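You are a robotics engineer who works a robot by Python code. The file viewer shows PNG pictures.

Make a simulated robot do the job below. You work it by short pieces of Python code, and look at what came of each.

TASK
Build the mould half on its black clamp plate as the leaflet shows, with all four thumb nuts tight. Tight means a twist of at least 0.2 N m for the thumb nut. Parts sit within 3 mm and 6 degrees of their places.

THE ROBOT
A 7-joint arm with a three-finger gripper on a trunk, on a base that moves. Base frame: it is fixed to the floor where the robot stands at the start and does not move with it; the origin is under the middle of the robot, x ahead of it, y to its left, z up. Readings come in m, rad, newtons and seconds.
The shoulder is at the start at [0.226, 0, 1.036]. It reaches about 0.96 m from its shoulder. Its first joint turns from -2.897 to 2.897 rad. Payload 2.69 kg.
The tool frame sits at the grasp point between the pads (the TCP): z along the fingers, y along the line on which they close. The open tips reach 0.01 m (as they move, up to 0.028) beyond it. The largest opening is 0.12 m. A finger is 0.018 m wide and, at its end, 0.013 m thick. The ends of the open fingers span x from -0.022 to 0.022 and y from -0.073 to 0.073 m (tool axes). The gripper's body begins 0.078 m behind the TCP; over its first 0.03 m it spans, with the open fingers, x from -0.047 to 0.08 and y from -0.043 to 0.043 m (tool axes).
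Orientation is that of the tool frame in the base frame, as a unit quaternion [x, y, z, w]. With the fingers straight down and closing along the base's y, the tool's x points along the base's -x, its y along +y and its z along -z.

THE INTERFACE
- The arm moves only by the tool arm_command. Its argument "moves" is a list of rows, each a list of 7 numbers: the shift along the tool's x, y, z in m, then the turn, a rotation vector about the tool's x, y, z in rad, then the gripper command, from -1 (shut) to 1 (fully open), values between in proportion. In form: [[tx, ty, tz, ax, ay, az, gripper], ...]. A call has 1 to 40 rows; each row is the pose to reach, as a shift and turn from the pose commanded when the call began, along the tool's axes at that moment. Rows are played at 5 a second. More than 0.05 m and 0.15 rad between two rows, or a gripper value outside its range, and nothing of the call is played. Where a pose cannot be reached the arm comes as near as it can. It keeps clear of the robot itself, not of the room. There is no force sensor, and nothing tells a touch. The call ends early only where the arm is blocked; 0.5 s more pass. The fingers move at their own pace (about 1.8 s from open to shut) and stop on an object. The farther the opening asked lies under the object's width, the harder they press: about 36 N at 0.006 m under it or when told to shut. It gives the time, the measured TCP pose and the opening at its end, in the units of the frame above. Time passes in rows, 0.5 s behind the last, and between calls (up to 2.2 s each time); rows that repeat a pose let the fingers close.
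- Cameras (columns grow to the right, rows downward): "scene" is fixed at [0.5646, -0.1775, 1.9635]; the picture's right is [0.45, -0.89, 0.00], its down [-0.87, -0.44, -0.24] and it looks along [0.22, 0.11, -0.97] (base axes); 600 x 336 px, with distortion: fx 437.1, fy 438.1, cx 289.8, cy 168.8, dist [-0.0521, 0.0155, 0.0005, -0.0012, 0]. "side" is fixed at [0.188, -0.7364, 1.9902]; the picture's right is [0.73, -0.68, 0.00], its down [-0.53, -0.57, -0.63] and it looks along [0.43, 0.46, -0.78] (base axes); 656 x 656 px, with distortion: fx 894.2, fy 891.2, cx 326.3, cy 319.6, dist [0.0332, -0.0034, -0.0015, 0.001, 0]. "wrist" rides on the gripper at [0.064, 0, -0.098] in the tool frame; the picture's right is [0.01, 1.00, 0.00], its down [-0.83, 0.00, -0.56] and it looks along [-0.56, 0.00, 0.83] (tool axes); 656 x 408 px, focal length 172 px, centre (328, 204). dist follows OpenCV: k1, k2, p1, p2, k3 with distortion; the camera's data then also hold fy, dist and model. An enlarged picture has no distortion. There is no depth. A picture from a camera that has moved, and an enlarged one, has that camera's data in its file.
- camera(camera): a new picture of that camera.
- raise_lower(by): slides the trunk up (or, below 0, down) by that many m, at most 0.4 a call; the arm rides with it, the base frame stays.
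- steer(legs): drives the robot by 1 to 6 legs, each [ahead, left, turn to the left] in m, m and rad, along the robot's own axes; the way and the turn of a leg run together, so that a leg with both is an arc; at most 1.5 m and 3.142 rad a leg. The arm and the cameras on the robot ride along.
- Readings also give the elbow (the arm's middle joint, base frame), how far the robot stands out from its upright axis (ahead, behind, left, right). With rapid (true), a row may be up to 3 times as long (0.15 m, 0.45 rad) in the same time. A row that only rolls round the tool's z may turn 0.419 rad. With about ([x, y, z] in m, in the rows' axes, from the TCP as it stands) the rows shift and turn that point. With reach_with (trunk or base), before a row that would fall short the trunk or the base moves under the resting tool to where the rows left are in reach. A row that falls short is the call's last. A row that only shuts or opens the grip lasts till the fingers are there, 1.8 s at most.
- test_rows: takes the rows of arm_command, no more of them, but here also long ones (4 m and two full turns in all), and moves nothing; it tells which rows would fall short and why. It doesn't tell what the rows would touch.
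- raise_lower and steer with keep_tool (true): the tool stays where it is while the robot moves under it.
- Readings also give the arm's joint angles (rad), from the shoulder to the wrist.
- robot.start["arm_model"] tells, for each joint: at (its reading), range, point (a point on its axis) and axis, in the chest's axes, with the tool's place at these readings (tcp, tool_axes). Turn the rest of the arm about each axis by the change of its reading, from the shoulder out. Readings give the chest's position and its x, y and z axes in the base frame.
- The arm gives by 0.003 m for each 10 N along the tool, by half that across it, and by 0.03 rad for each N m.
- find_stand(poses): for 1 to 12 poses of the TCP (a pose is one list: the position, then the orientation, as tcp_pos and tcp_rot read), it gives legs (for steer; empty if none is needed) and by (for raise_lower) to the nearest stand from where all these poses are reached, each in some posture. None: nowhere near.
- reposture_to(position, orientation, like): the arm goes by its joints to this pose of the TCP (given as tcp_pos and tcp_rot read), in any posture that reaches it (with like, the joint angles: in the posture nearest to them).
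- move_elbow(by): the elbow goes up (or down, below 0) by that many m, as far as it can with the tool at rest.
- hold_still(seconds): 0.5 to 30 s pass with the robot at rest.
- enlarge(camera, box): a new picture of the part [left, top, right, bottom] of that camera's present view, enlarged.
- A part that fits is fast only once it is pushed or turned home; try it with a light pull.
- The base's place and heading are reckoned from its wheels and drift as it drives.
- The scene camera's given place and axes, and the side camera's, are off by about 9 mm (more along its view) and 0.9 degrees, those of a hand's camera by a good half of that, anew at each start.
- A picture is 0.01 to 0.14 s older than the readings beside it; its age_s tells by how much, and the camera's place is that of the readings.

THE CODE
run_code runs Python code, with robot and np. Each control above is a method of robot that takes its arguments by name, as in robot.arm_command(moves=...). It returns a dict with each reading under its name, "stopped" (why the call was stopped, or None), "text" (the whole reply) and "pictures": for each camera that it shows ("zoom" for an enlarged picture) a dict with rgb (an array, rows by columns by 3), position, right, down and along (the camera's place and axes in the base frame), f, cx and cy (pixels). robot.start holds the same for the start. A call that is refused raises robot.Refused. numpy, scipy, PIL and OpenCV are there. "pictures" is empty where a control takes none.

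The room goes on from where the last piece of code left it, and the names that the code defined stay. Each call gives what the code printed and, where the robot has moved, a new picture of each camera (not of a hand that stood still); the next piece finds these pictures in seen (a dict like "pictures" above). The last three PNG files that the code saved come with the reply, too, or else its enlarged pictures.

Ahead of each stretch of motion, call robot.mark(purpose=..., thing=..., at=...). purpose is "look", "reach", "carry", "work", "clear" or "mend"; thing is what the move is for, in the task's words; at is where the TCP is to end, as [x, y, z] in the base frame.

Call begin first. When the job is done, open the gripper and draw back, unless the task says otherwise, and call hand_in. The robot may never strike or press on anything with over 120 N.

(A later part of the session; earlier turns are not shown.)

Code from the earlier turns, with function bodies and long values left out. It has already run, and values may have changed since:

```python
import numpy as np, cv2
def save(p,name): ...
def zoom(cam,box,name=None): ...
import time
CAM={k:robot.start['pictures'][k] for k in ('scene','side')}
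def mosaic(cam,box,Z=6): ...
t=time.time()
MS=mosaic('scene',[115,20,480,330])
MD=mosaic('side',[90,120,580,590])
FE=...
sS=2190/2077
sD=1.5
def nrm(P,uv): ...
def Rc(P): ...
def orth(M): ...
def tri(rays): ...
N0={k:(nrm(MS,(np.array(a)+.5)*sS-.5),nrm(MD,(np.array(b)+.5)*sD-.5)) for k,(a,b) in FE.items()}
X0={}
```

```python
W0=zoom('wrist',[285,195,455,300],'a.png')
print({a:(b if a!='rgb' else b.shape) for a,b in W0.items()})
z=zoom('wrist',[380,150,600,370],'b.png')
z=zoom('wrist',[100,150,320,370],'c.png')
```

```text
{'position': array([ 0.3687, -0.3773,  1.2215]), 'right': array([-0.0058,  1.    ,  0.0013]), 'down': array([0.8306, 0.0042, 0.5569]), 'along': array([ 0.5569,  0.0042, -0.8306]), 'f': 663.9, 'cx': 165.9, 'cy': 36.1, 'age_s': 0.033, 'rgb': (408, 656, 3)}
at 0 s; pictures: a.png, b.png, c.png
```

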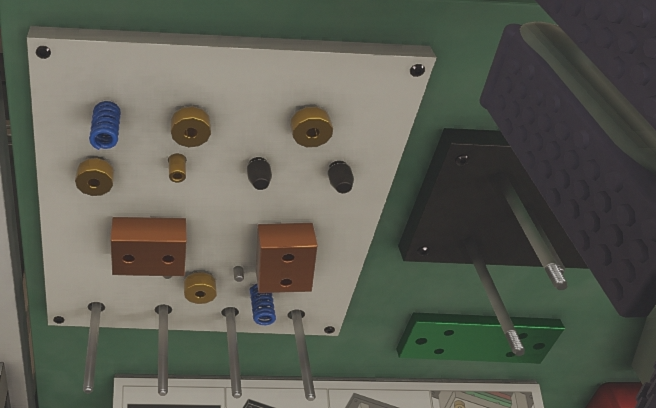

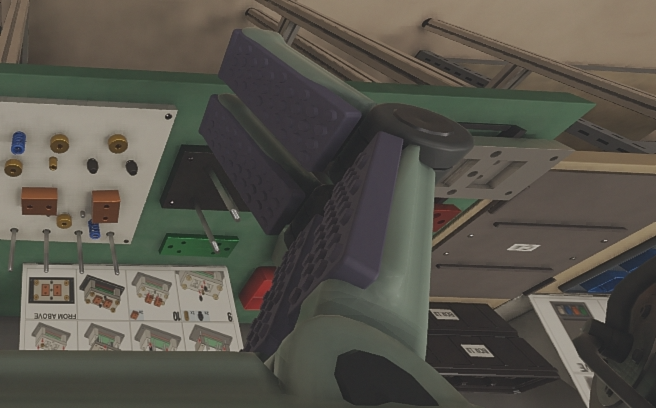

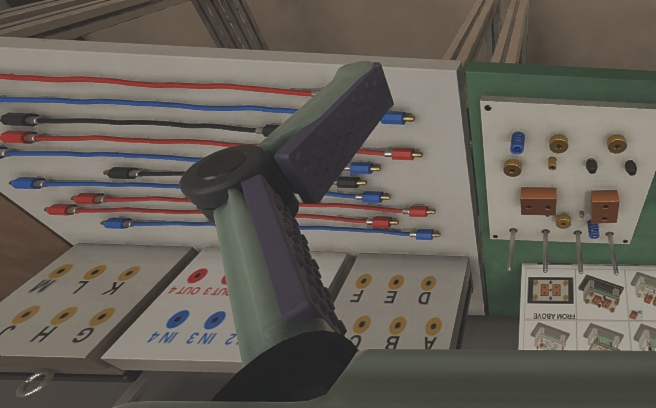

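```python
lib='''
import numpy as np, cv2
from PIL import Image
from scipy.spatial.transform import Rotation as Rot
from scipy.optimize import least_squares
from scipy.ndimage import map_coordinates, gaussian_filter1d
def proj(V,X):
    """V has R (cam->base), p, f, cx, cy"""
    q=(np.asarray(X,float)-V['p'])@V['R']
    return np.stack([V['f']*q[...,0]/q[...,2]+V['cx'],V['f']*q[...,1]/q[...,2]+V['cy']],-1)
def ray(V,uv):
    uv=np.asarray(uv,float)
    d=np.stack([(uv[...,0]-V['cx'])/V['f'],(uv[...,1]-V['cy'])/V['f'],np.ones(uv.shape[:-1])],-1)
    return d@V['R'].T
def onz(V,uv,z):
    d=ray(V,uv); t=(z-V['p'][2])/d[...,2]
    return V['p']+d*t[...,None]
def onplane(V,uv,P0,n):
    d=ray(V,uv); t=((np.asarray(P0)-V['p'])@n)/(d@n)
    return V['p']+d*np.asarray(t)[...,None]
def edge_search(V,pts,nor,rng,pol=0,sig=1.0,prior=True):
    s=np.arange(-rng-3,rng+3.01,0.5)
    tang=np.stack([-nor[:,1],nor[:,0]],1)
    prof=0
    for a in (-1,0,1):
        P=pts[:,None,:]+s[None,:,None]*nor[:,None,:]+a*tang[:,None,:]
        prof=prof+cv2.remap(V['rgb'],P[...,0].astype(np.float32),P[...,1].astype(np.float32),cv2.INTER_LINEAR).astype(np.float32)/3
    g=gaussian_filter1d(prof,sig*2,axis=1,order=1)*2
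    m=np.linalg.norm(g,axis=2)
    if pol: m=m*((g.sum(2)*pol)>0)
    mm=m*(np.exp(-0.5*(s/(rng*0.9))**2) if prior else 1)
    mm[:,np.abs(s)>rng]=0
    lm=np.zeros_like(mm,bool); lm[:,1:-1]=(m[:,1:-1]>=m[:,:-2])&(m[:,1:-1]>=m[:,2:])
    mm=mm*lm
    i=mm.argmax(1).clip(1,len(s)-2); k=np.arange(len(pts))
    a,b,c=m[k,i-1],m[k,i],m[k,i+1]
    d=np.clip(0.5*(a-c)/np.minimum(a-2*b+c,-1e-6),-1,1)
    off=s[i]+d*0.5
    H,W=V['rgb'].shape[:2]
    ok=(mm[k,i]>0)&(pts[:,0]>rng+3)&(pts[:,0]<W-rng-4)&(pts[:,1]>rng+3)&(pts[:,1]<H-rng-4)&(prof.sum(2).min(1)>0)
    return pts+off[:,None]*nor,b*ok
def circ(C,r,a0=0,a1=360,n=48,R=None,pol=0):
    return ('c',np.asarray(C,float),r,a0,a1,n,R,pol)
def seg(A,B,n=24,t0=0.06,t1=0.94,pol=0): return ('s',np.asarray(A,float),np.asarray(B,float),n,t0,t1,pol)
def cyl(A,B,r,n=12,sides=(1,-1),pol=0): return ('y',np.asarray(A,float),np.asarray(B,float),r,n,sides,pol)
def sample(pr,V):
    """3D points, tangents; polarity"""
    if pr[0]=='c':
        _,C,r,a0,a1,n,R,pol=pr
        a=np.radians(a0+(a1-a0)*(np.arange(n)+.5)/n)
        u=np.stack([np.cos(a),np.sin(a),0*a],1); t=np.stack([-np.sin(a),np.cos(a),0*a],1)
        if R is not None: u=u@R.T; t=t@R.T
        return C+r*u,t,pol
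    if pr[0]=='s':
        _,A,B,n,t0,t1,pol=pr
        t=np.linspace(t0,t1,n)[:,None]
        return A+(B-A)*t,np.tile((B-A)/np.linalg.norm(B-A),(n,1)),pol
    _,A,B,r,n,sides,pol=pr
    ax=(B-A)/np.linalg.norm(B-A); v=V['p']-A; v=v-ax*(v@ax); D=np.linalg.norm(v); v/=D
    w=np.cross(ax,v); c=min(r/D,0.99); s=np.sqrt(1-c*c); t=np.linspace(0,1,n)[:,None]
    return np.vstack([A+(B-A)*t+r*(c*v+sg*s*w) for sg in sides]),np.vstack([np.tile(ax*sg,(n,1)) for sg in sides]),pol
def pn(pr,V):
    P,T,pol=sample(pr,V); a=proj(V,P); b=proj(V,P+T*1e-4)-a; b/=np.linalg.norm(b,axis=1)[:,None]
    return a,np.stack([-b[:,1],b[:,0]],1),pol
def efit(model,x0,rngs=(6,3,2),thr=2.0,prior=None,fs=0.5,sig=1.0):
    """model(x)-> list of (V,prim). prior=(sigmas)"""
    x=np.array(x0,float); x00=x.copy()
    for rng in rngs:
        ms=[]
        for V,pr in model(x):
            a,n,pol=pn(pr,V); e,s=edge_search(V,a,n,rng,pol,sig); ms.append((e,s>thr))
        def res(x):
            out=[]
            for (V,pr),(e,ok) in zip(model(x),ms):
                a,n,_=pn(pr,V); out.append((((a-e)*n).sum(1))[ok])
            if prior is not None: out.append((x-x00)/np.asarray(prior)*0.5)
            return np.concatenate(out)
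        if len(res(x))<len(x)+2: return x,dict(rms=99,inl=0,sd=np.ones(len(x)),n=0,ms=ms)
        r=least_squares(res,x,loss='cauchy',f_scale=max(fs,rng/5),x_scale='jac',diff_step=None)
        x=r.x
    rr=res(x); inl=np.abs(rr)<max(1.0,2*fs); ntot=sum(len(ok) for e,ok in ms)
    J=r.jac; sd=np.sqrt(np.abs(np.diag(np.linalg.pinv(J.T@J))))*0.5
    return x,dict(rms=float(np.sqrt(np.mean(rr[inl]**2))) if inl.any() else 99,inl=inl.sum()/ntot,sd=sd,n=int(inl.sum()),ms=ms)
def overlay(V,prims,box=None,scale=1,pts=None,gamma=1.0,col=(0,255,0),pad=25):
    if box is None:
        al=np.vstack([pn(p,V)[0] for p in prims]); box=[*(al.min(0)-pad),*(al.max(0)+pad)]
    l,t,r,b=[int(round(v)) for v in box]
    M=np.array([[scale,0,-l*scale],[0,scale,-t*scale]],float)
    im=cv2.warpAffine(V['rgb'],M,(int((r-l)*scale),int((b-t)*scale)),flags=cv2.INTER_CUBIC)
    if gamma!=1: im=(255*(im/255.)**gamma).astype(np.uint8)
    im=np.ascontiguousarray(im)
    for p in prims:
        for a in pn(p,V)[0]:
            q=(a-[l,t])*scale
            if np.all(np.abs(q)<1e4): cv2.circle(im,(int(q[0]*16),int(q[1]*16)),10,col,-1,cv2.LINE_AA,4)
    if pts is not None:
        for a in pts:
            q=(np.asarray(a)-[l,t])*scale
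            cv2.drawMarker(im,(int(round(q[0])),int(round(q[1]))),(255,0,255),cv2.MARKER_CROSS,7,1)
    return im
def tile(ims,cols):
    h=max(i.shape[0] for i in ims); w=max(i.shape[1] for i in ims); rows=(len(ims)+cols-1)//cols
    out=np.zeros((rows*h,cols*w,3),np.uint8)
    for k,i in enumerate(ims): out[(k//cols)*h:(k//cols)*h+i.shape[0],(k%cols)*w:(k%cols)*w+i.shape[1]]=i
    return out
'''
open('lib.py','w').write(lib); exec(lib)
print(robot.start['tcp_pos'],robot.start['tcp_rot'],robot.start['joint angles'])
Rt=Rot.from_quat(robot.start['tcp_rot']).as_matrix(); w=robot.start['pictures']['wrist']
print(Rt.T@(w['position']-robot.start['tcp_pos'])); print(Rt.T@Rc(w))
def mosaic(cam,box,Z=6):
    c=robot.start['pictures'][cam]; H,W=c['rgb'].shape[:2]
    F=c['f']*Z
    w=int((box[2]-box[0])*Z); h=int((box[3]-box[1])*Z)
    cx=-(box[0]-c['cx'])*Z; cy=-(box[1]-c['cy'])*Z
    acc=np.zeros((h,w,3),np.float32); wt=np.zeros((h,w),np.float32)
    tw,th=W/Z,H/Z
    nx=int(np.ceil(max(0,box[2]-box[0]-tw)/(tw*0.94)))+1; ny=int(np.ceil(max(0,box[3]-box[1]-th)/(th*0.94)))+1
    for l in np.linspace(box[0],max(box[0],box[2]-tw),nx):
        for t in np.linspace(box[1],max(box[1],box[3]-th),ny):
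            l=min(max(l,0),W-tw); t=min(max(t,0),H-th)
            z=zoom(cam,[l,t,l+tw,t+th])
            s=F/z['f']
            M=np.array([[s,0,cx-s*z['cx']],[0,s,cy-s*z['cy']]])
            im=cv2.warpAffine(z['rgb'].astype(np.float32),M,(w,h),flags=cv2.INTER_LINEAR)
            m=np.ones(z['rgb'].shape[:2],np.float32); m[:1]=0;m[-1:]=0;m[:,:1]=0;m[:,-1:]=0
            mm=cv2.warpAffine(m,M,(w,h),flags=cv2.INTER_LINEAR); mm=(mm>0.999).astype(np.float32)
            acc+=im*mm[...,None]; wt+=mm
    rgb=(acc/np.maximum(wt,1e-6)[...,None]).clip(0,255).astype(np.uint8)
    V=dict(rgb=rgb,f=F,cx=cx,cy=cy,cam=cam,p0=np.array(z['position']),R0=orth(Rc(z)))
    V['p']=V['p0'].copy(); V['R']=V['R0'].copy()
    return V
for V in (MS,MD):
    V['p0']=np.array(V['position']); V['R0']=orth(Rc(V)); V['p']=V['p0'].copy(); V['R']=V['R0'].copy()
MW0=mosaic('wrist',[130,160,620,345])
save(overlay(MW0,[],box=[(410-130)*6,0,(520-130)*6,(285-160)*6]),'a.png')
save(overlay(MW0,[],box=[(150-130)*6,(175-160)*6,(255-130)*6,(275-160)*6]),'b.png')
```

```text
[0.4336, -0.3767, 1.124] [0.0, 1.0, 0.0, -0.001] [0.141, 1.967, 1.047, 1.658, -2.059, -2.011, -2.019]
[ 0.0651 -0.0006 -0.0974]
[[ 0.0058 -0.8295 -0.5586]
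 [ 1.      0.0042  0.0042]
 [-0.0013 -0.5586  0.8295]]
at 0 s; pictures: a.png, b.png
```

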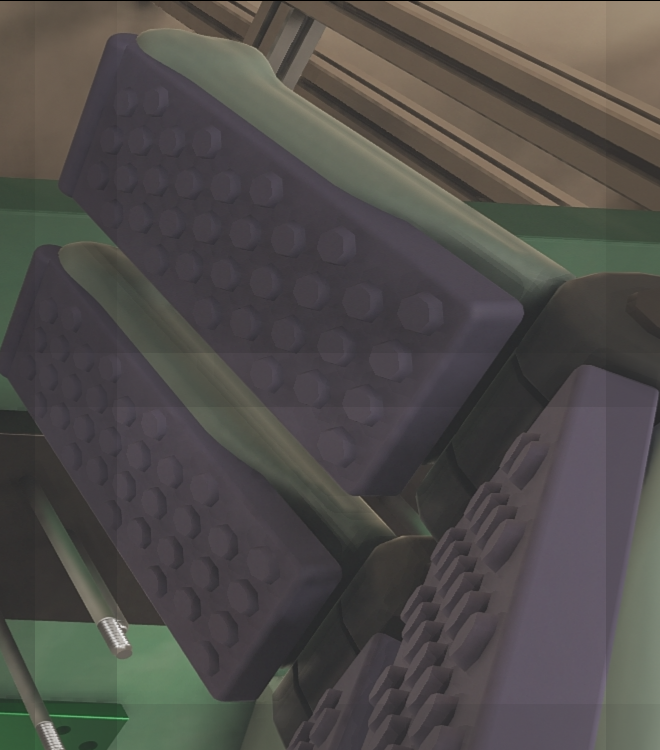

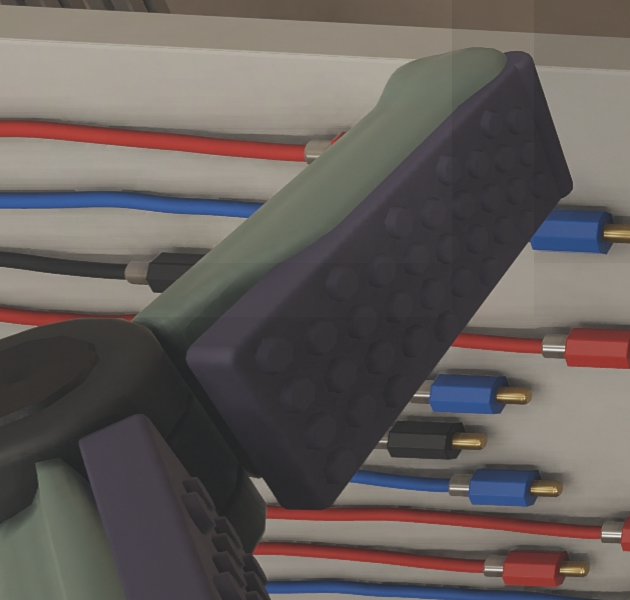

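```python
Rt0=Rot.from_quat(robot.start['tcp_rot']).as_matrix(); pt0=np.array(robot.start['tcp_pos'])
Rm=orth(Rt0.T@MW0['R0']); pm=np.array([0.064,0,-0.098])
VT=dict(MW0); VT['R']=Rm; VT['p']=pm
for n,uv in dict(f1to=(110,35),f1ti=(58,190),f1bo=(472,305),f1bi=(345,495),f2to=(35,247),f2ti=(0,372),f2bo=(312,578),f2bi=(215,700)).items():
    print(n,onplane(VT,np.array(uv)+[1680,0],[0,0.06,0],np.array([0,1,0]))*1000)
for n,uv in dict(tto=(531,55),tti=(573,188),tbo=(238,358),tbi=(332,508)).items():
    print(n,onplane(VT,np.array(uv)+[120,90],[0,-0.06,0],np.array([0,1,0]))*1000)
WF={'ts_RN':(43,52),'ts_LN':(417,70),'ts_RF':(59,320),'ts_LF':(329,330),'nut4':(94,182),'nut3':(191,132),'nut2':(313,133),'nut1':(200,293),
'inB_h2':(128,258),'inB_h1':(168,259),'inA_h2':(288,258),'inA_h1':(286,282),'ph4':(96,307),'ph3':(163,310),'ph2':(230,313),'ph1':(297,315),
'grn_gR':(421,341),'grn_RN':(448,333),'grn_RF':(439,351),'pin4':(89,389),'pin3':(163,392),'pin2':(237,394),'pin1':(310,396),'tr_RN':(28,38),'tr_RF':(48,325),'tr_LF':(339,336)}
OBS=[]  # view, name, normalised xy, sigma (rad)
for k,(a,b) in N0.items():
    OBS.append(['scene',k,a,1.0/MS['f']]); OBS.append(['side',k,b,1.5/MD['f']])
for k,uv in WF.items(): OBS.append(['w0',k,nrm(W0,uv),0.7/W0['f']])
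def zgroup(k):
    for g,pre in dict(red=['red_'],grn=['grn_'],sp=['spA_h','spA_c','spB_h','spB_c'],tab=['spA_b','spB_b'],st=['st_'],gp=['gp_'],cl=['cl_'],tr=['tr_','ph'],ts=['ts_'],pin=['pin'],nut=['nut'],spr=['spr'],ld=['ld'],ins=['inA','inB'],cav=['cav_'],peg=['peg']).items():
        if any(k.startswith(p) for p in pre): return g
    return k
VIEWS={'scene':MS,'side':MD,'w0':MW0}
def BA0(OBS):
    names=sorted({o[1] for o in OBS}); gs=sorted({zgroup(k) for k in names}); vs=list(VIEWS)
    x0=np.concatenate([np.zeros(6*len(vs)),np.array([X0[k][:2] for k in names]).ravel(),[np.mean([X0[k][2] for k in names if zgroup(k)==g]) for g in gs]])
    vi=np.array([vs.index(o[0]) for o in OBS]); ni=np.array([names.index(o[1]) for o in OBS]); gi=np.array([gs.index(zgroup(k)) for k in names])
    uv=np.array([o[2] for o in OBS]); sg=np.array([o[3] for o in OBS])
    def unp(x):
        c=x[:6*len(vs)].reshape(-1,6); xy=x[6*len(vs):6*len(vs)+2*len(names)].reshape(-1,2); z=x[-len(gs):]
        Rs=np.array([VIEWS[v]['R0']@Rot.from_rotvec(c[i,3:]).as_matrix() for i,v in enumerate(vs)]); ps=np.array([VIEWS[v]['p0']+VIEWS[v]['R0']@c[i,:3] for i,v in enumerate(vs)])
        return c,Rs,ps,np.c_[xy,z[gi]],z
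    def res(x):
        c,Rs,ps,X,z=unp(x)
        q=np.einsum('ni,nij->nj',X[ni]-ps[vi],Rs[vi]); r=(q[:,:2]/q[:,2:]-uv)/sg[:,None]
        pr=np.array([[.005,.005,.009,.009,.009,.009]]*2+[[.003,.003,.004,.005,.005,.005]])
        return np.r_[r.ravel(),(c/pr).ravel()]
    r=least_squares(res,x0,loss='soft_l1',x_scale='jac')
    c,Rs,ps,X,z=unp(r.x)
    for i,v in enumerate(vs): VIEWS[v]['R']=Rs[i]; VIEWS[v]['p']=ps[i]
    rr=res(r.x)[:2*len(OBS)].reshape(-1,2); print('rms',np.sqrt((rr**2).mean()),[(OBS[i][0],OBS[i][1],rr[i].round(1)) for i in np.argsort(-np.abs(rr).max(1))[:5]]); print(c); print(dict(zip(gs,z.round(4))))
    return dict(zip(names,X))
X1=BA0(OBS)
for k in X1: print(k,X1[k],end='; ')
```

```text
f1to [26.0141 60.     -0.5141]
f1ti [ 8.5383 60.     -0.8466]
f1bo [ 26.512   60.     -46.4317]
f1bi [  9.6168  60.     -46.2534]
f2to [ 0.8079 60.     -0.2764]
f2ti [-16.1235  60.      -1.9208]
f2bo [  2.3076  60.     -47.5989]
f2bi [-14.6001  60.     -46.5027]
tto [  9.8444 -60.       5.9555]
tti [ -8.3168 -60.       5.8802]
tbo [ 10.593  -60.     -43.0983]
tbi [ -6.5058 -60.     -42.8778]
rms 0.4685846430925659 [('scene', 'inB_c3', array([-2.3,  0.1])), ('side', 'grn_c2', array([-0.4, -2. ])), ('w0', 'tr_LF', array([-1.9,  0.1])), ('scene', 'tr_RN', array([-1.7,  0.2])), ('w0', 'pin1', array([0.3, 1.5]))]
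[[ 0.0018  0.0008  0.0011  0.0006 -0.0108 -0.0083]
 [-0.0007  0.0012 -0.0044  0.0026  0.0034 -0.0063]
 [ 0.001   0.0005  0.0004 -0.0038 -0.0068 -0.0002]]
{'bush': np.float64(0.8959), 'c4a': np.float64(0.8733), 'c4b': np.float64(0.8747), 'cav': np.float64(0.9017), 'cl': np.float64(0.8811), 'gp': np.float64(0.9358), 'grn': np.float64(0.8758), 'ins': np.float64(0.9024), 'ld': np.float64(0.9), 'nut': np.float64(0.8949), 'peg': np.float64(0.8885), 'pin': np.float64(0.9504), 'red': np.float64(0.8942), 'sp': np.float64(0.9216), 'spr': np.float64(0.9095), 'st': np.float64(0.9723), 'tab': np.float64(0.8674), 'tr': np.float64(0.8802), 'ts': np.float64(0.881)}
bush [ 0.7059 -0.3689  0.8959]; c4a [0.9609 0.3939 0.8733]; c4b [0.9008 0.3961 0.8747]; cav_LF [0.7491 0.308  0.9017]; cav_LN [0.6779 0.3121 0.9017]; cav_c1 [0.7655 0.321  0.9017]; cav_c4 [0.6635 0.3273 0.9017]; cl_RF [ 0.8148 -0.1875  0.8811]; cl_RN [ 0.6874 -0.1804  0.8811]; gp_L [ 0.761  -0.0012  0.9358]; gp_R [ 0.7553 -0.11    0.9358]; grn_LF [ 0.9566 -0.0581  0.8758]; grn_LN [ 0.9269 -0.0561  0.8758]; grn_RF [ 0.9523 -0.125   0.8758]; grn_RN [ 0.9228 -0.1232  0.8758]; grn_c1 [ 0.9723 -0.026   0.8758]; grn_c2 [ 0.9634 -0.1603  0.8758]; grn_c3 [ 0.9066 -0.1562  0.8758]; grn_c4 [ 0.9144 -0.0223  0.8758]; grn_gL [ 0.943  -0.0361  0.8758]; grn_gR [ 0.9364 -0.1449  0.8758]; inA_c1 [ 0.825  -0.2631  0.9024]; inA_c2 [ 0.8272 -0.3042  0.9024]; inA_c3 [ 0.7728 -0.3069  0.9024]; inA_c4 [ 0.77   -0.2658  0.9024]; inA_h1 [ 0.8139 -0.284   0.9024]; inA_h2 [ 0.7843 -0.2854  0.9024]; inB_c1 [ 0.8068 -0.363   0.9024]; inB_c2 [ 0.8059 -0.4182  0.9024]; inB_c3 [ 0.7655 -0.4168  0.9024]; inB_c4 [ 0.7659 -0.3621  0.9024]; inB_h1 [ 0.7865 -0.3748  0.9024]; inB_h2 [ 0.786  -0.4047  0.9024]; ld1 [ 0.7124 -0.2545  0.9   ]; ld2 [ 0.7095 -0.3119  0.9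   ]; nut1 [ 0.8404 -0.3491  0.8949]; nut2 [ 0.6663 -0.2805  0.8949]; nut3 [ 0.6662 -0.3606  0.8949]; nut4 [ 0.7139 -0.427   0.8949]; peg1 [ 0.8279 -0.3182  0.8885]; peg2 [ 0.8253 -0.3757  0.8885]; ph1 [ 0.8904 -0.2641  0.8802]; ph2 [ 0.8871 -0.3214  0.8802]; ph3 [ 0.884  -0.3788  0.8802]; ph4 [ 0.8809 -0.4363  0.8802]; pin1 [ 0.8909 -0.2642  0.9504]; pin2 [ 0.8879 -0.3214  0.9504]; pin3 [ 0.8851 -0.3791  0.9504]; pin4 [ 0.8818 -0.4363  0.9504]; red_LF [0.8444 0.2509 0.8942]; red_LN [0.8146 0.2525 0.8942]; red_RF [0.8403 0.1837 0.8942]; red_RN [0.8107 0.1854 0.8942]; red_c1 [0.8592 0.2827 0.8942]; red_c2 [0.8521 0.1484 0.8942]; red_c3 [0.7952 0.1519 0.8942]; red_c4 [0.8028 0.2861 0.8942]; red_gL [0.8304 0.2726 0.8942]; red_gR [0.8245 0.1637 0.8942]; spA_b3 [1.0295 0.1854 0.8674]; spA_b4 [0.9731 0.2714 0.8674]; spA_c1 [0.9978 0.2874 0.9216]; spA_c2 [1.0536 0.2015 0.9216]; spA_c3 [1.0294 0.1858 0.9216]; spA_c4 [0.9734 0.2717 0.9216]; spA_h1 [0.9943 0.2672 0.9216]; spA_h2 [1.0333 0.207  0.9216]; spB_b3 [0.8896 0.049  0.8674]; spB_b4 [0.883  0.0785 0.8674]; spB_c1 [0.9834 0.0997 0.9216]; spB_c2 [0.9894 0.0711 0.9216]; spB_c3 [0.89   0.05   0.9216]; spB_c4 [0.8833 0.0784 0.9216]; spB_h1 [0.9713 0.0827 0.9216]; spB_h2 [0.9017 0.0679 0.9216]; spr1 [ 0.8517 -0.2983  0.9095]; spr2 [ 0.6596 -0.4163  0.9095]; st_LF [0.7987 0.0277 0.9723]; st_LN [0.7277 0.032  0.9723]; st_RF [ 0.7891 -0.1422  0.9723]; st_RN [ 0.718  -0.1384  0.9723]; tr_LF [ 0.9221 -0.2235  0.8802]; tr_RF [ 0.9076 -0.4806  0.8802]; tr_RN [ 0.6018 -0.4636  0.8802]; ts_LF [ 0.912  -0.2324  0.881 ]; ts_LN [ 0.6251 -0.2168  0.881 ]; ts_RF [ 0.8987 -0.4699  0.881 ]; ts_RN [ 0.6121 -0.4543  0.881 ];
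at 0 s; pictures: none, as the robot has not moved
```

```python
AM=robot.start['arm_model']
QA=np.array(AM['at']); QR=np.array(AM['range']); JP=np.array(AM['point']); JA=np.array(AM['axis']); JA/=np.linalg.norm(JA,axis=1)[:,None]
TR0=orth(np.array(AM['tool_axes']).T); TP0=np.array(AM['tcp'])
def fk(q,chest=np.zeros(3),full=False):
    R=np.eye(3); p=np.zeros(3); pts=[]
    for i in range(7):
        pts.append(R@JP[i]+p+chest)
        Ri=Rot.from_rotvec(JA[i]*(q[i]-QA[i])).as_matrix()
        p=p+R@(JP[i]-Ri@JP[i]); R=R@Ri
    if full: return R@TP0+p+chest,R@TR0,np.array(pts)
    return R@TP0+p+chest,R@TR0
RD=np.diag([-1.,1,-1])
def Rdown(psi,tilt=0):
    "psi deg yaw; tilt deg about tool y"
    return Rot.from_euler('z',psi,degrees=True).as_matrix()@RD@Rot.from_euler('y',tilt,degrees=True).as_matrix()
def ik(p,R,q0,chest,w=0.01):
    mid=QR.mean(1); hw=(QR[:,1]-QR[:,0])/2
    def res(q):
        a,B=fk(q,chest); return np.r_[(a-p)*10,Rot.from_matrix(R.T@B).as_rotvec()*3,w*((q-mid)/hw)**4,0.002*(q-q0)]
    r=least_squares(res,np.clip(q0,QR[:,0]+1e-3,QR[:,1]-1e-3),bounds=(QR[:,0],QR[:,1]))
    a,B,P=fk(r.x,chest,True); return r.x,np.linalg.norm(a-p),P[3]
keys={'red':([.8275,.218,.91],-93),'mould_lo':([.758,-.055,.907],-93),'mould_hi':([.758,-.055,1.03],-93),'pin4':([.882,-.436,.96],0),'pin4h':([.882,-.436,1.0],0),'grn':([.94,-.09,.893],-93),'spA':([1.014,.237,.92],-147),'spAh':([1.014,.237,1.0],-147),'cav':([.709,.225,.90],-93),'nutLN':([.728,.032,.99],-90),'nutRN':([.718,-.138,.99],-90),'nut2':([.666,-.28,.91],-90),'spr2':([.66,-.416,.92],0),'pinm':([.743,-.02,1.06],0)}
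for dx in (0.13,0.16):
    print(dx)
    for k,(p,psi) in keys.items():
        q,e,el=ik(np.array(p),Rdown(psi),np.array([-.5,1.9,1.2,1.5,-1.9,-1.6,0]),np.array([.1266+dx,0,1.0364]))
        print(k,q.round(2),round(e,4),el.round(2))
print(onz(MS,np.array([[22,818],[1580,1764],[600,0]])*sS,0.867))
```

```text
0.13
red [-1.3   1.78  1.48  1.69 -1.79 -1.64  1.21] 0.0 [0.48 0.33 1.11]
mould_lo [-0.95  1.78  1.39  2.1  -1.84 -1.62  0.44] 0.0 [0.59 0.26 1.12]
mould_hi [-0.93  1.91  1.17  1.94 -2.05 -1.79  0.49] 0.0 [0.58 0.25 1.17]
pin4 [ 0.34  1.82  1.59  0.69 -1.75 -1.75 -1.04] 0.0 [ 0.67 -0.15  1.12]
pin4h [ 0.4   1.87  1.59  0.57 -1.75 -1.81 -0.98] 0.0 [ 0.66 -0.17  1.14]
grn [-0.55  1.75  1.55  1.39 -1.75 -1.62  0.78] 0.0 [0.68 0.16 1.1 ]
spA [-0.65  1.75  1.57  0.6  -1.67 -1.72  2.61] 0.0 [0.66 0.19 1.1 ]
spAh [-0.45  1.84  1.49  0.2  -1.55 -1.85  2.81] 0.002 [0.68 0.12 1.14]
cav [-1.63  1.77  1.42  2.06 -1.82 -1.61  1.16] 0.0 [0.37 0.35 1.11]
nutLN [-1.22  1.86  1.19  2.11 -2.02 -1.73  0.59] 0.0 [0.51 0.31 1.15]
nutRN [-0.74  1.87  1.21  2.06 -2.01 -1.73  0.16] 0.0 [0.63 0.21 1.15]
nut2 [-0.33  1.78  1.4   2.06 -1.84 -1.62 -0.19] 0.0 [0.7  0.08 1.12]
spr2 [ 0.07  1.8   1.47  1.7  -1.81 -1.64 -1.79] 0.0 [ 0.7  -0.06  1.12]
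pinm [-1.03  1.95  1.1   1.94 -2.11 -1.83 -1.07] 0.0 [0.55 0.27 1.18]
0.16
red [-1.38  1.78  1.46  1.8  -1.8  -1.63  1.19] 0.0 [0.49 0.34 1.11]
mould_lo [-0.99  1.78  1.36  2.2  -1.86 -1.61  0.38] 0.0 [0.61 0.27 1.12]
mould_hi [-0.97  1.91  1.13  2.03 -2.08 -1.79  0.43] 0.0 [0.6  0.26 1.17]
pin4 [ 0.26  1.83  1.57  0.9  -1.77 -1.74 -1.18] 0.0 [ 0.71 -0.12  1.13]
pin4h [ 0.3   1.88  1.55  0.81 -1.79 -1.8  -1.14] 0.0 [ 0.7  -0.13  1.15]
grn [-0.62  1.76  1.53  1.53 -1.76 -1.62  0.7 ] 0.0 [0.7  0.18 1.1 ]
spA [-0.81  1.76  1.57  0.88 -1.72 -1.7   2.48] 0.0 [0.66 0.23 1.11]
spAh [-0.73  1.87  1.54  0.71 -1.75 -1.81  2.56] 0.0 [0.67 0.2  1.14]
cav [-1.71  1.76  1.39  2.15 -1.83 -1.61  1.16] 0.0 [0.37 0.35 1.11]
nutLN [-1.27  1.86  1.14  2.19 -2.06 -1.73  0.55] 0.0 [0.52 0.32 1.15]
nutRN [-0.76  1.87  1.17  2.15 -2.04 -1.73  0.09] 0.0 [0.66 0.21 1.15]
nut2 [-0.31  1.78  1.38  2.13 -1.85 -1.62 -0.27] 0.0 [0.73 0.07 1.12]
spr2 [ 0.08  1.8   1.45  1.77 -1.82 -1.64 -1.87] 0.0 [ 0.73 -0.06  1.12]
pinm [-1.09  1.95  1.05  2.03 -2.16 -1.83 -1.12] 0.0 [0.57 0.28 1.19]
[[ 0.6125  0.3568  0.867 ]
 [ 0.5682 -0.4408  0.867 ]
 [ 1.0997  0.3304  0.867 ]]
at 0 s; pictures: none, as the robot has not moved
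```

```python
robot.mark(purpose='reach',thing='red plate',at=[0.594,-0.377,1.124])
r=robot.steer(legs=[[0.16,0,0]])
print(r['text'])
LAST=r
```

```text
clock: 1.7
tcp_pos: [0.5919, -0.3766, 1.1244]
tcp_rot: [-0.001, 1.0, 0.0, -0.001]
width: 0.12
joint angles: [0.141, 1.967, 1.047, 1.658, -2.059, -2.011, -2.019]
elbow: [0.6977, -0.077, 1.1928]
trunk travel left (down, up): [-0.613, 0.0]
robot x, y, heading: [0.1556, -0.0016, -0.001]
stands out: [0.615, 0.306, 0.306, 0.459]
chest position: [0.2832, -0.0009, 1.0359]
chest axes: [[1.0, 0.0015, -0.0003], [-0.0015, 1.0, 0.0], [0.0003, 0.0, 1.0]]
at 2 s; pictures: scene, wrist, side
```

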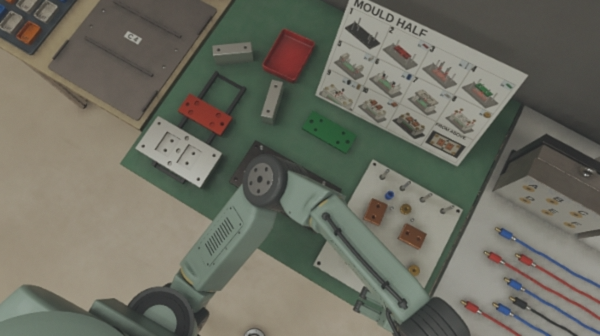

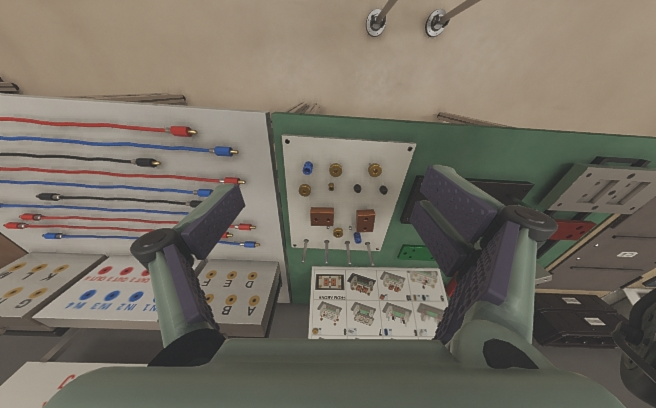

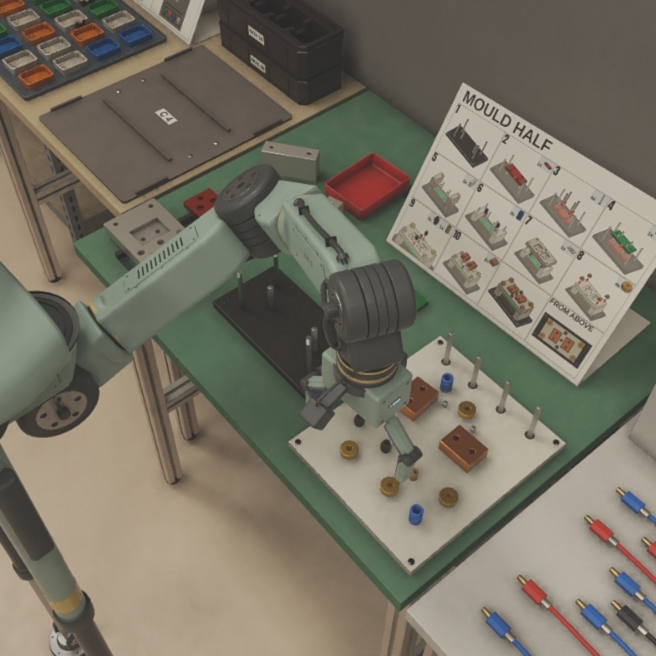

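```python
def wshot(name,boxes,Z=6):
    "wrist mosaic, stored as a view"
    V=mosaic('wrist',boxes,Z); V['tcp']=np.array(LAST['tcp_pos']); V['quat']=np.array(LAST['tcp_rot']); V['q']=np.array(LAST['joint angles'])
    V['cmd']=(CMD['p'].copy(),CMD['R'].copy()); V['width']=LAST['width']
    VIEWS[name]=V; return V
CMD=dict(p=np.array([0.5919,-0.3766,1.1244]),R=RD.copy(),g=1.0)
LOG=[]
def gw(w): return float(np.clip(w/0.06-1,-1,1))
def slerp(A,B,t): return A@Rot.from_rotvec(Rot.from_matrix(A.T@B).as_rotvec()*t).as_matrix()
def plan(wps,acc=0.012,start=None):
    """wps: dicts p,R,w (opening) , v (m per row), blend (m), wv (rad per row). One flowing path with rounded corners."""
    S=start or CMD
    P=[S['p']]; Rs=[S['R']]; G=[S['g']]; Vs=[]; B=[0]; WV=[]
    for w in wps:
        P.append(np.array(w.get('p',P[-1]),float)); Rs.append(w.get('R',Rs[-1])); G.append(gw(w['w']) if 'w' in w else G[-1]); Vs.append(w.get('v',0.045)); B.append(w.get('blend',0.03)); WV.append(w.get('wv',0.135))
    n=len(P)-1; L=[np.linalg.norm(P[i+1]-P[i]) for i in range(n)]
    u=np.linspace(0,n,n*400+1); pos=np.array([P[min(int(a),n-1)]+(P[min(int(a),n-1)+1]-P[min(int(a),n-1)])*(a-min(int(a),n-1)) for a in u])
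    for i in range(1,n):
        if L[i-1]<1e-6 or L[i]<1e-6 or B[i]<=0: continue
        a=min(B[i]/L[i-1],0.5 if i>1 else 0.9); b=min(B[i]/L[i],0.5 if i<n-1 else 0.9)
        A=P[i]+(P[i-1]-P[i])*a; C=P[i]+(P[i+1]-P[i])*b; m=(u>=i-a)&(u<=i+b)
        t=np.where(u[m]<i,0.5*(u[m]-i+a)/a,0.5+0.5*(u[m]-i)/b)[:,None]
        pos[m]=(1-t)**2*A+2*t*(1-t)*P[i]+t*t*C
    si=np.minimum(((u[1:]+u[:-1])/2).astype(int),n-1)
    ds=np.linalg.norm(np.diff(pos,axis=0),axis=1); ang=np.array([Rot.from_matrix(Rs[i].T@Rs[i+1]).magnitude() for i in range(n)])
    da=ang[si]/400; de=np.maximum(np.maximum(ds,da*0.2),1e-9)
    vmax=de/np.maximum(np.maximum(ds/np.array(Vs)[si],da/np.array(WV)[si]),1e-9)
    v=np.r_[0.002,np.minimum(vmax[1:],vmax[:-1]),0.001]
    for i in range(len(de)): v[i+1]=min(v[i+1],np.sqrt(v[i]**2+2*acc*de[i]))
    for i in range(len(de)-1,-1,-1): v[i]=min(v[i],np.sqrt(v[i+1]**2+2*acc*de[i]))
    T=np.r_[0,np.cumsum(de/((v[1:]+v[:-1])/2))]; N=max(1,int(np.ceil(T[-1]))); out=[]
    for t in np.linspace(0,T[-1],N+1)[1:]:
        a=np.interp(t,T,u); i=min(int(a),n-1)
        out.append((np.array([np.interp(t,T,pos[:,k]) for k in range(3)]),slerp(Rs[i],Rs[i+1],a-i),G[i]+(G[i+1]-G[i])*(a-i)))
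    return out
def torows(poses):
    return [[*map(float,CMD['R'].T@(p-CMD['p'])),*map(float,Rot.from_matrix(CMD['R'].T@R).as_rotvec()),float(np.clip(g,-1,1))] for p,R,g in poses]
def report(r):
    Rr=Rot.from_quat(r['tcp_rot']).as_matrix()
    e=(np.array(r['tcp_pos'])-CMD['p'])*1000; er=Rot.from_matrix(Rr@CMD['R'].T).as_rotvec()*1000
    s=f"t={r['clock']} cmd={CMD['p'].round(4)} err_mm={e.round(1)} rot_mrad={er.round(0)} w={r['width']} q={np.round(r['joint angles'],2)} chestz={r['chest position'][2]} stop={r['stopped']}"
    print(s)
def play(poses,**kw):
    global LAST
    for i in range(0,len(poses),40):
        ch=poses[i:i+40]
        r=robot.arm_command(moves=torows(ch),**kw); LAST=r
        CMD.update(p=ch[-1][0].copy(),R=ch[-1][1].copy(),g=ch[-1][2])
        w=r['pictures'].get('wrist'); LOG.append(dict(cp=CMD['p'].copy(),cR=CMD['R'].copy(),tcp=np.array(r['tcp_pos']),quat=np.array(r['tcp_rot']),q=np.array(r['joint angles']),wp=None if w is None else np.array(w['position']),wR=None if w is None else Rc(w),chest=np.array(r['chest position']),w=r['width']))
        report(r)
        if r['stopped'] or 'short' in r['text']: print(r['text']); raise RuntimeError('stopped')
    return r
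def go(wps,**kw): return play(plan(wps,**kw))
def test(wps):
    ps=plan(wps); r=robot.test_rows(moves=torows(ps[:40])); print(len(ps),r['text'])
W1=wshot('w1',[270,125,640,280])
print(W1['p0'],RD.T@(W1['p0']-W1['tcp']),Rot.from_matrix(W1['R0']@MW0['R0'].T).as_rotvec())
test([dict(p=[0.72,-0.20,1.07],R=Rdown(-40)),dict(p=[0.8275,0.218,1.0],R=Rdown(-93),w=0.085)])
save(cv2.resize(W1['rgb'],None,fx=.5,fy=.5,interpolation=cv2.INTER_AREA),'a.png')
```

```text
[ 0.5261 -0.3764  1.2215] [ 0.0658  0.0002 -0.0971] [-0.002   0.0012  0.0014]
19 every row is in reach
at 2 s; pictures: scene, wrist, side, a.png
```

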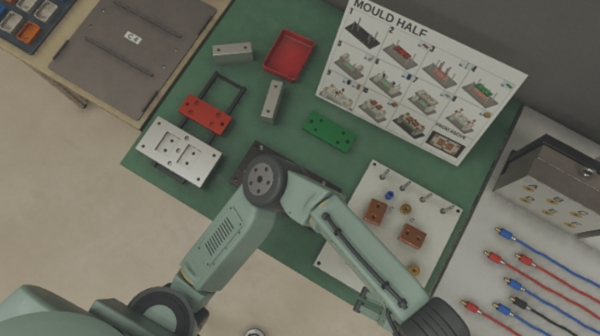

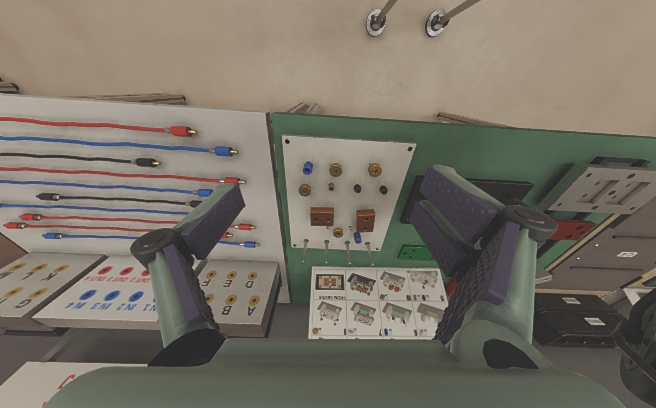

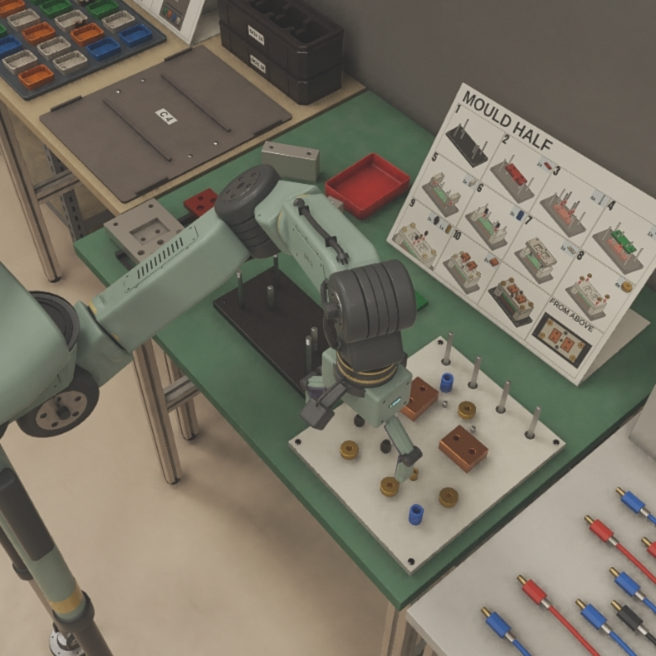

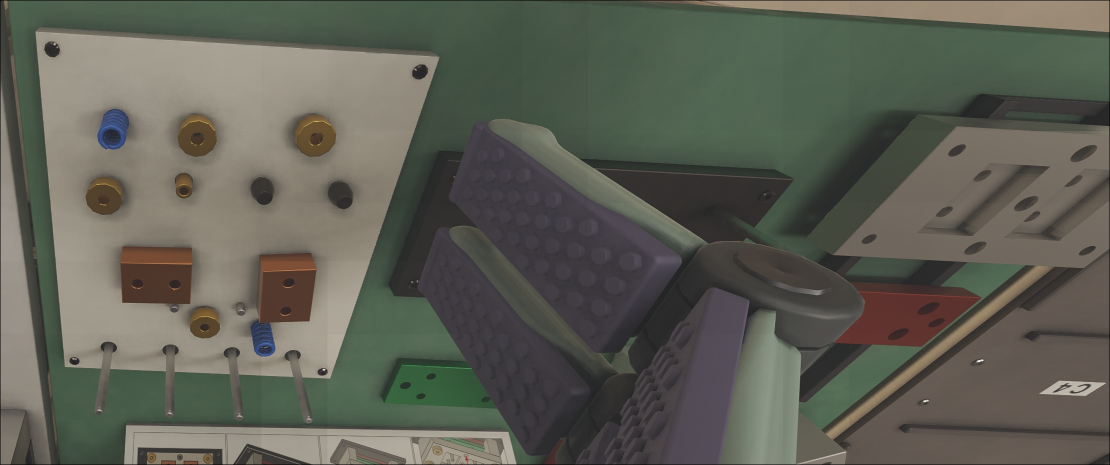

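```python
robot.mark(purpose='reach',thing='red plate',at=[0.8275,0.218,0.91])
go([dict(p=[0.725,-0.06,1.045],R=Rdown(-45),w=0.10)])
W2=wshot('w2',[150,70,520,310])
print(W2['p0'],CMD['R'].T@(W2['p0']-W2['tcp']))
```

```text
t=4.5 cmd=[ 0.725 -0.06   1.045] err_mm=[-1.1 -0.7  1. ] rot_mrad=[-3. -3. -0.] w=0.1 q=[-0.97  1.9   1.04  2.09 -2.13 -1.83 -0.5 ] chestz=1.0368 stop=None
[ 0.6773 -0.0146  1.143 ] [ 0.0655 -0.0004 -0.097 ]
at 5 s; pictures: scene, wrist, side, 119_zoom.png, 120_zoom.png, 121_zoom.png
```

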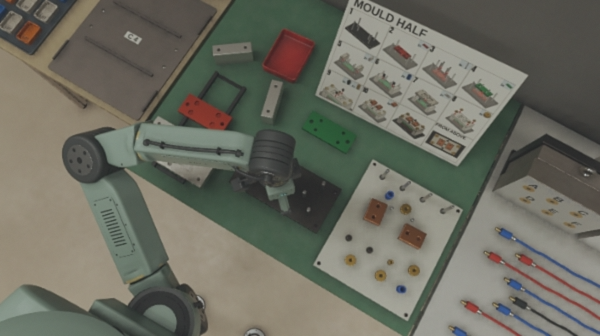

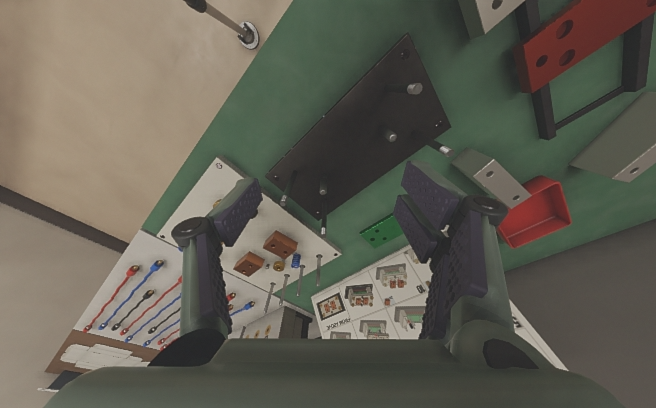

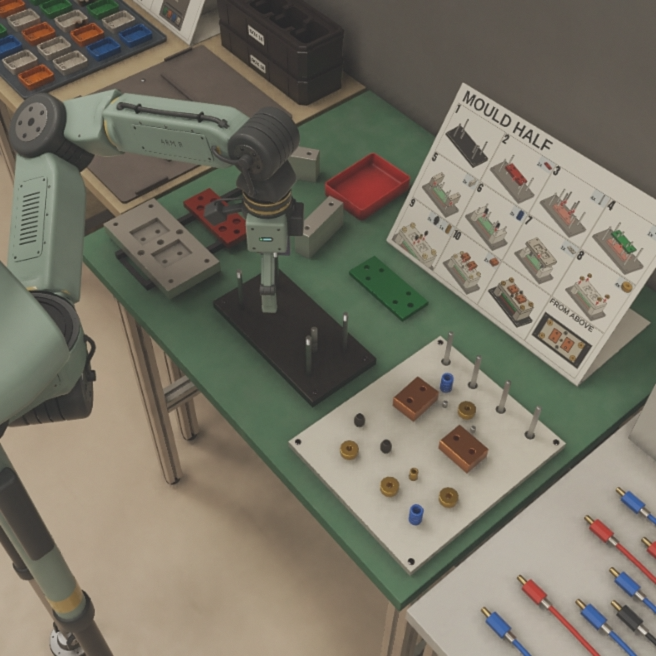

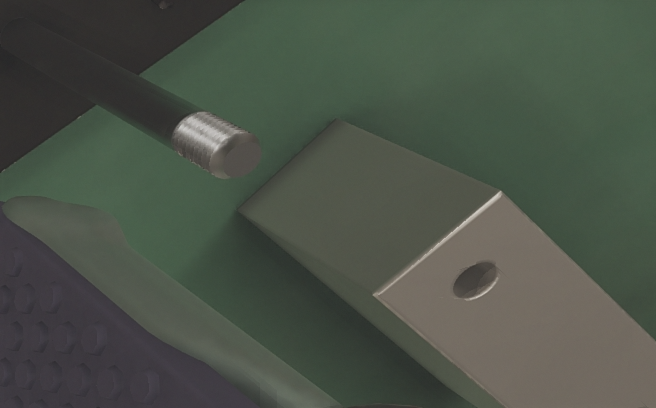

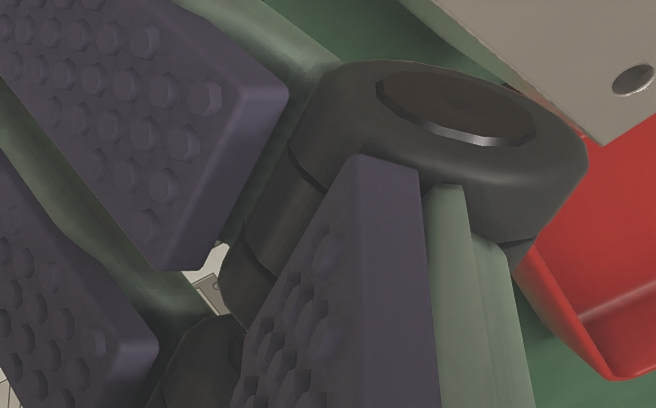

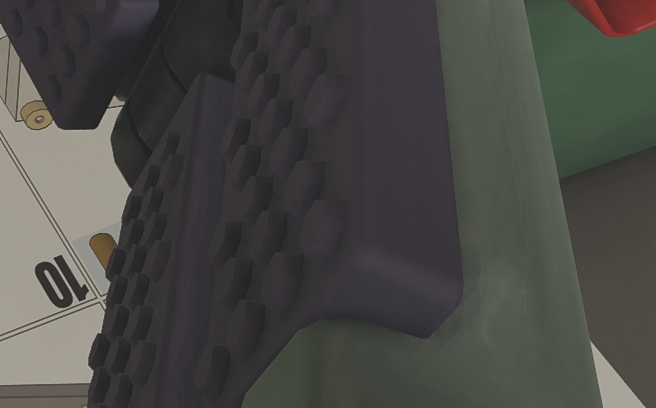

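```python
W2=wshot('w2',[150,0,656,310])
MD2=mosaic('side',[95,185,385,410]); MD2['R']=MD['R']; MD2['p']=MD['p']
save(cv2.resize(MD2['rgb'],None,fx=.6,fy=.6,interpolation=cv2.INTER_AREA),'a.png')
save(overlay(W2,[],box=[600,150,1900,1500],scale=0.7,gamma=0.6),'b.png')
```

```text
at 5 s; pictures: a.png, b.png
```

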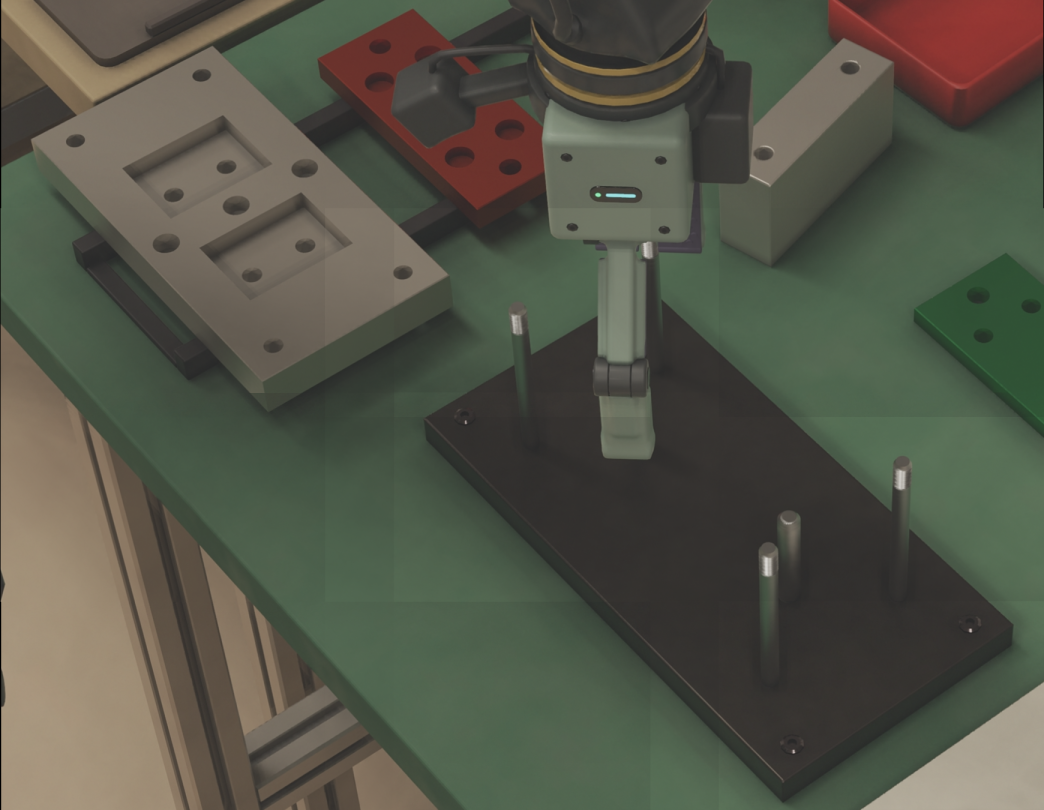

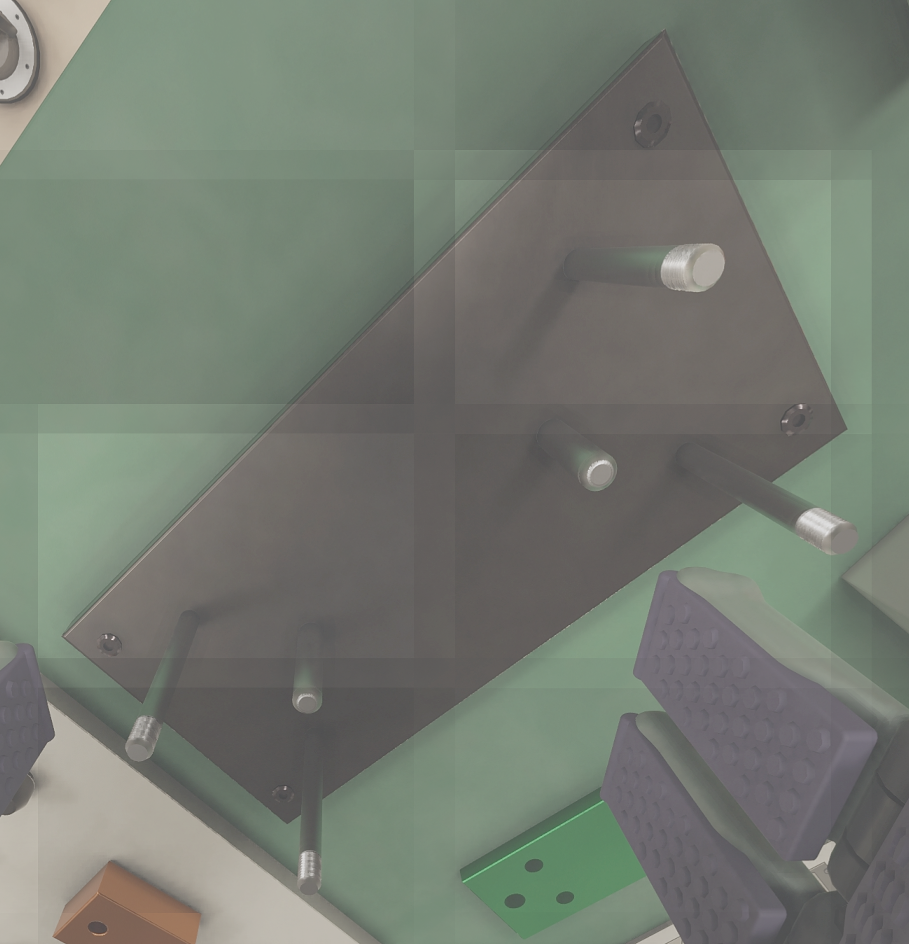

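```python
def mosaic(cam,box,Z=6):
    c=robot.start['pictures'][cam]; H,W=c['rgb'].shape[:2]
    F=c['f']*Z
    w=int((box[2]-box[0])*Z); h=int((box[3]-box[1])*Z)
    cx=-(box[0]-c['cx'])*Z; cy=-(box[1]-c['cy'])*Z
    acc=np.zeros((h,w,3),np.float32); wt=np.zeros((h,w),np.float32)
    tw,th=W/Z,H/Z
    nx=int(np.ceil(max(0,box[2]-box[0]-tw)/(tw*0.88)))+1; ny=int(np.ceil(max(0,box[3]-box[1]-th)/(th*0.85)))+1
    T=[]
    for l in np.linspace(box[0],max(box[0],box[2]-tw),nx):
        for t in np.linspace(box[1],max(box[1],box[3]-th),ny):
            l=min(max(l,0),W-tw); t=min(max(t,0),H-th)
            z=zoom(cam,[l,t,l+tw,t+th])
            s=F/z['f']
            M=np.array([[s,0,cx-s*z['cx']],[0,s,cy-s*z['cy']]])
            im=cv2.warpAffine(z['rgb'].astype(np.float32),M,(w,h),flags=cv2.INTER_LINEAR)
            yy,xx=np.mgrid[:H,:W]; m=(np.clip(np.minimum(xx-1,W-2-xx),0,70)*np.clip(np.minimum(yy-1,H-2-yy),0,60)).astype(np.float32)
            mm=cv2.warpAffine(m,M,(w,h),flags=cv2.INTER_NEAREST)
            ys,xs=np.nonzero(mm.any(1))[0],np.nonzero(mm.any(0))[0]
            if len(ys)==0: continue
            sl=(slice(ys[0],ys[-1]+1),slice(xs[0],xs[-1]+1)); T.append((im[sl].copy(),mm[sl].copy(),ys[0],ys[-1]+1,xs[0],xs[-1]+1))
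    A=[0.01*np.eye(len(T))]; b=[np.zeros(len(T))]
    for i,a in enumerate(T):
        for j in range(i):
            c2=T[j]; y0,y1,x0,x1=max(a[2],c2[2]),min(a[3],c2[3]),max(a[4],c2[4]),min(a[5],c2[5])
            if y1-y0>4 and x1-x0>4:
                ma=a[0][y0-a[2]:y1-a[2],x0-a[4]:x1-a[4]].mean(); mb=c2[0][y0-c2[2]:y1-c2[2],x0-c2[4]:x1-c2[4]].mean()
                row=np.zeros((1,len(T))); row[0,i]=1; row[0,j]=-1; A.append(row); b.append([np.log(mb/ma)])
    g=np.exp(np.linalg.lstsq(np.vstack(A),np.concatenate(b),rcond=None)[0])
    for a,gi in zip(T,g):
        acc[a[2]:a[3],a[4]:a[5]]+=a[0]*gi*a[1][...,None]; wt[a[2]:a[3],a[4]:a[5]]+=a[1]
    rgb=(acc/np.maximum(wt,1e-6)[...,None]).clip(0,255).astype(np.uint8)
    V=dict(rgb=rgb,f=F,cx=cx,cy=cy,cam=cam,p0=np.array(z['position']),R0=orth(Rc(z)))
    V['p']=V['p0'].copy(); V['R']=V['R0'].copy()
    if cam!='wrist': V['p']=VIEWS[cam]['p']; V['R']=VIEWS[cam]['R']
    save(np.zeros((8,8,3),np.uint8),'blank.png')
    return V
W2=wshot('w2',[150,0,656,310])
MD2=mosaic('side',[95,185,385,410])
robot.mark(purpose='reach',thing='red plate',at=[0.8275,0.218,0.91])
go([dict(p=[0.815,0.19,1.02],R=Rdown(-88),w=0.085,blend=0.05),dict(p=[0.8275,0.218,0.965],R=Rdown(-93))])
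W3=wshot('w3',[60,20,600,300])
print(W3['p0'],CMD['R'].T@(W3['p0']-W3['tcp']))
```

```text
t=7.2 cmd=[0.8275 0.218  0.965 ] err_mm=[ 0.5  0.3 -0.7] rot_mrad=[3. 6. 1.] w=0.0846 q=[-1.35  1.81  1.35  1.73 -1.84 -1.75  1.2 ] chestz=1.0365 stop=None
[0.8303 0.2825 1.062 ] [ 0.0642 -0.0011 -0.0977]
at 7 s; pictures: scene, wrist, side, blank.png
```

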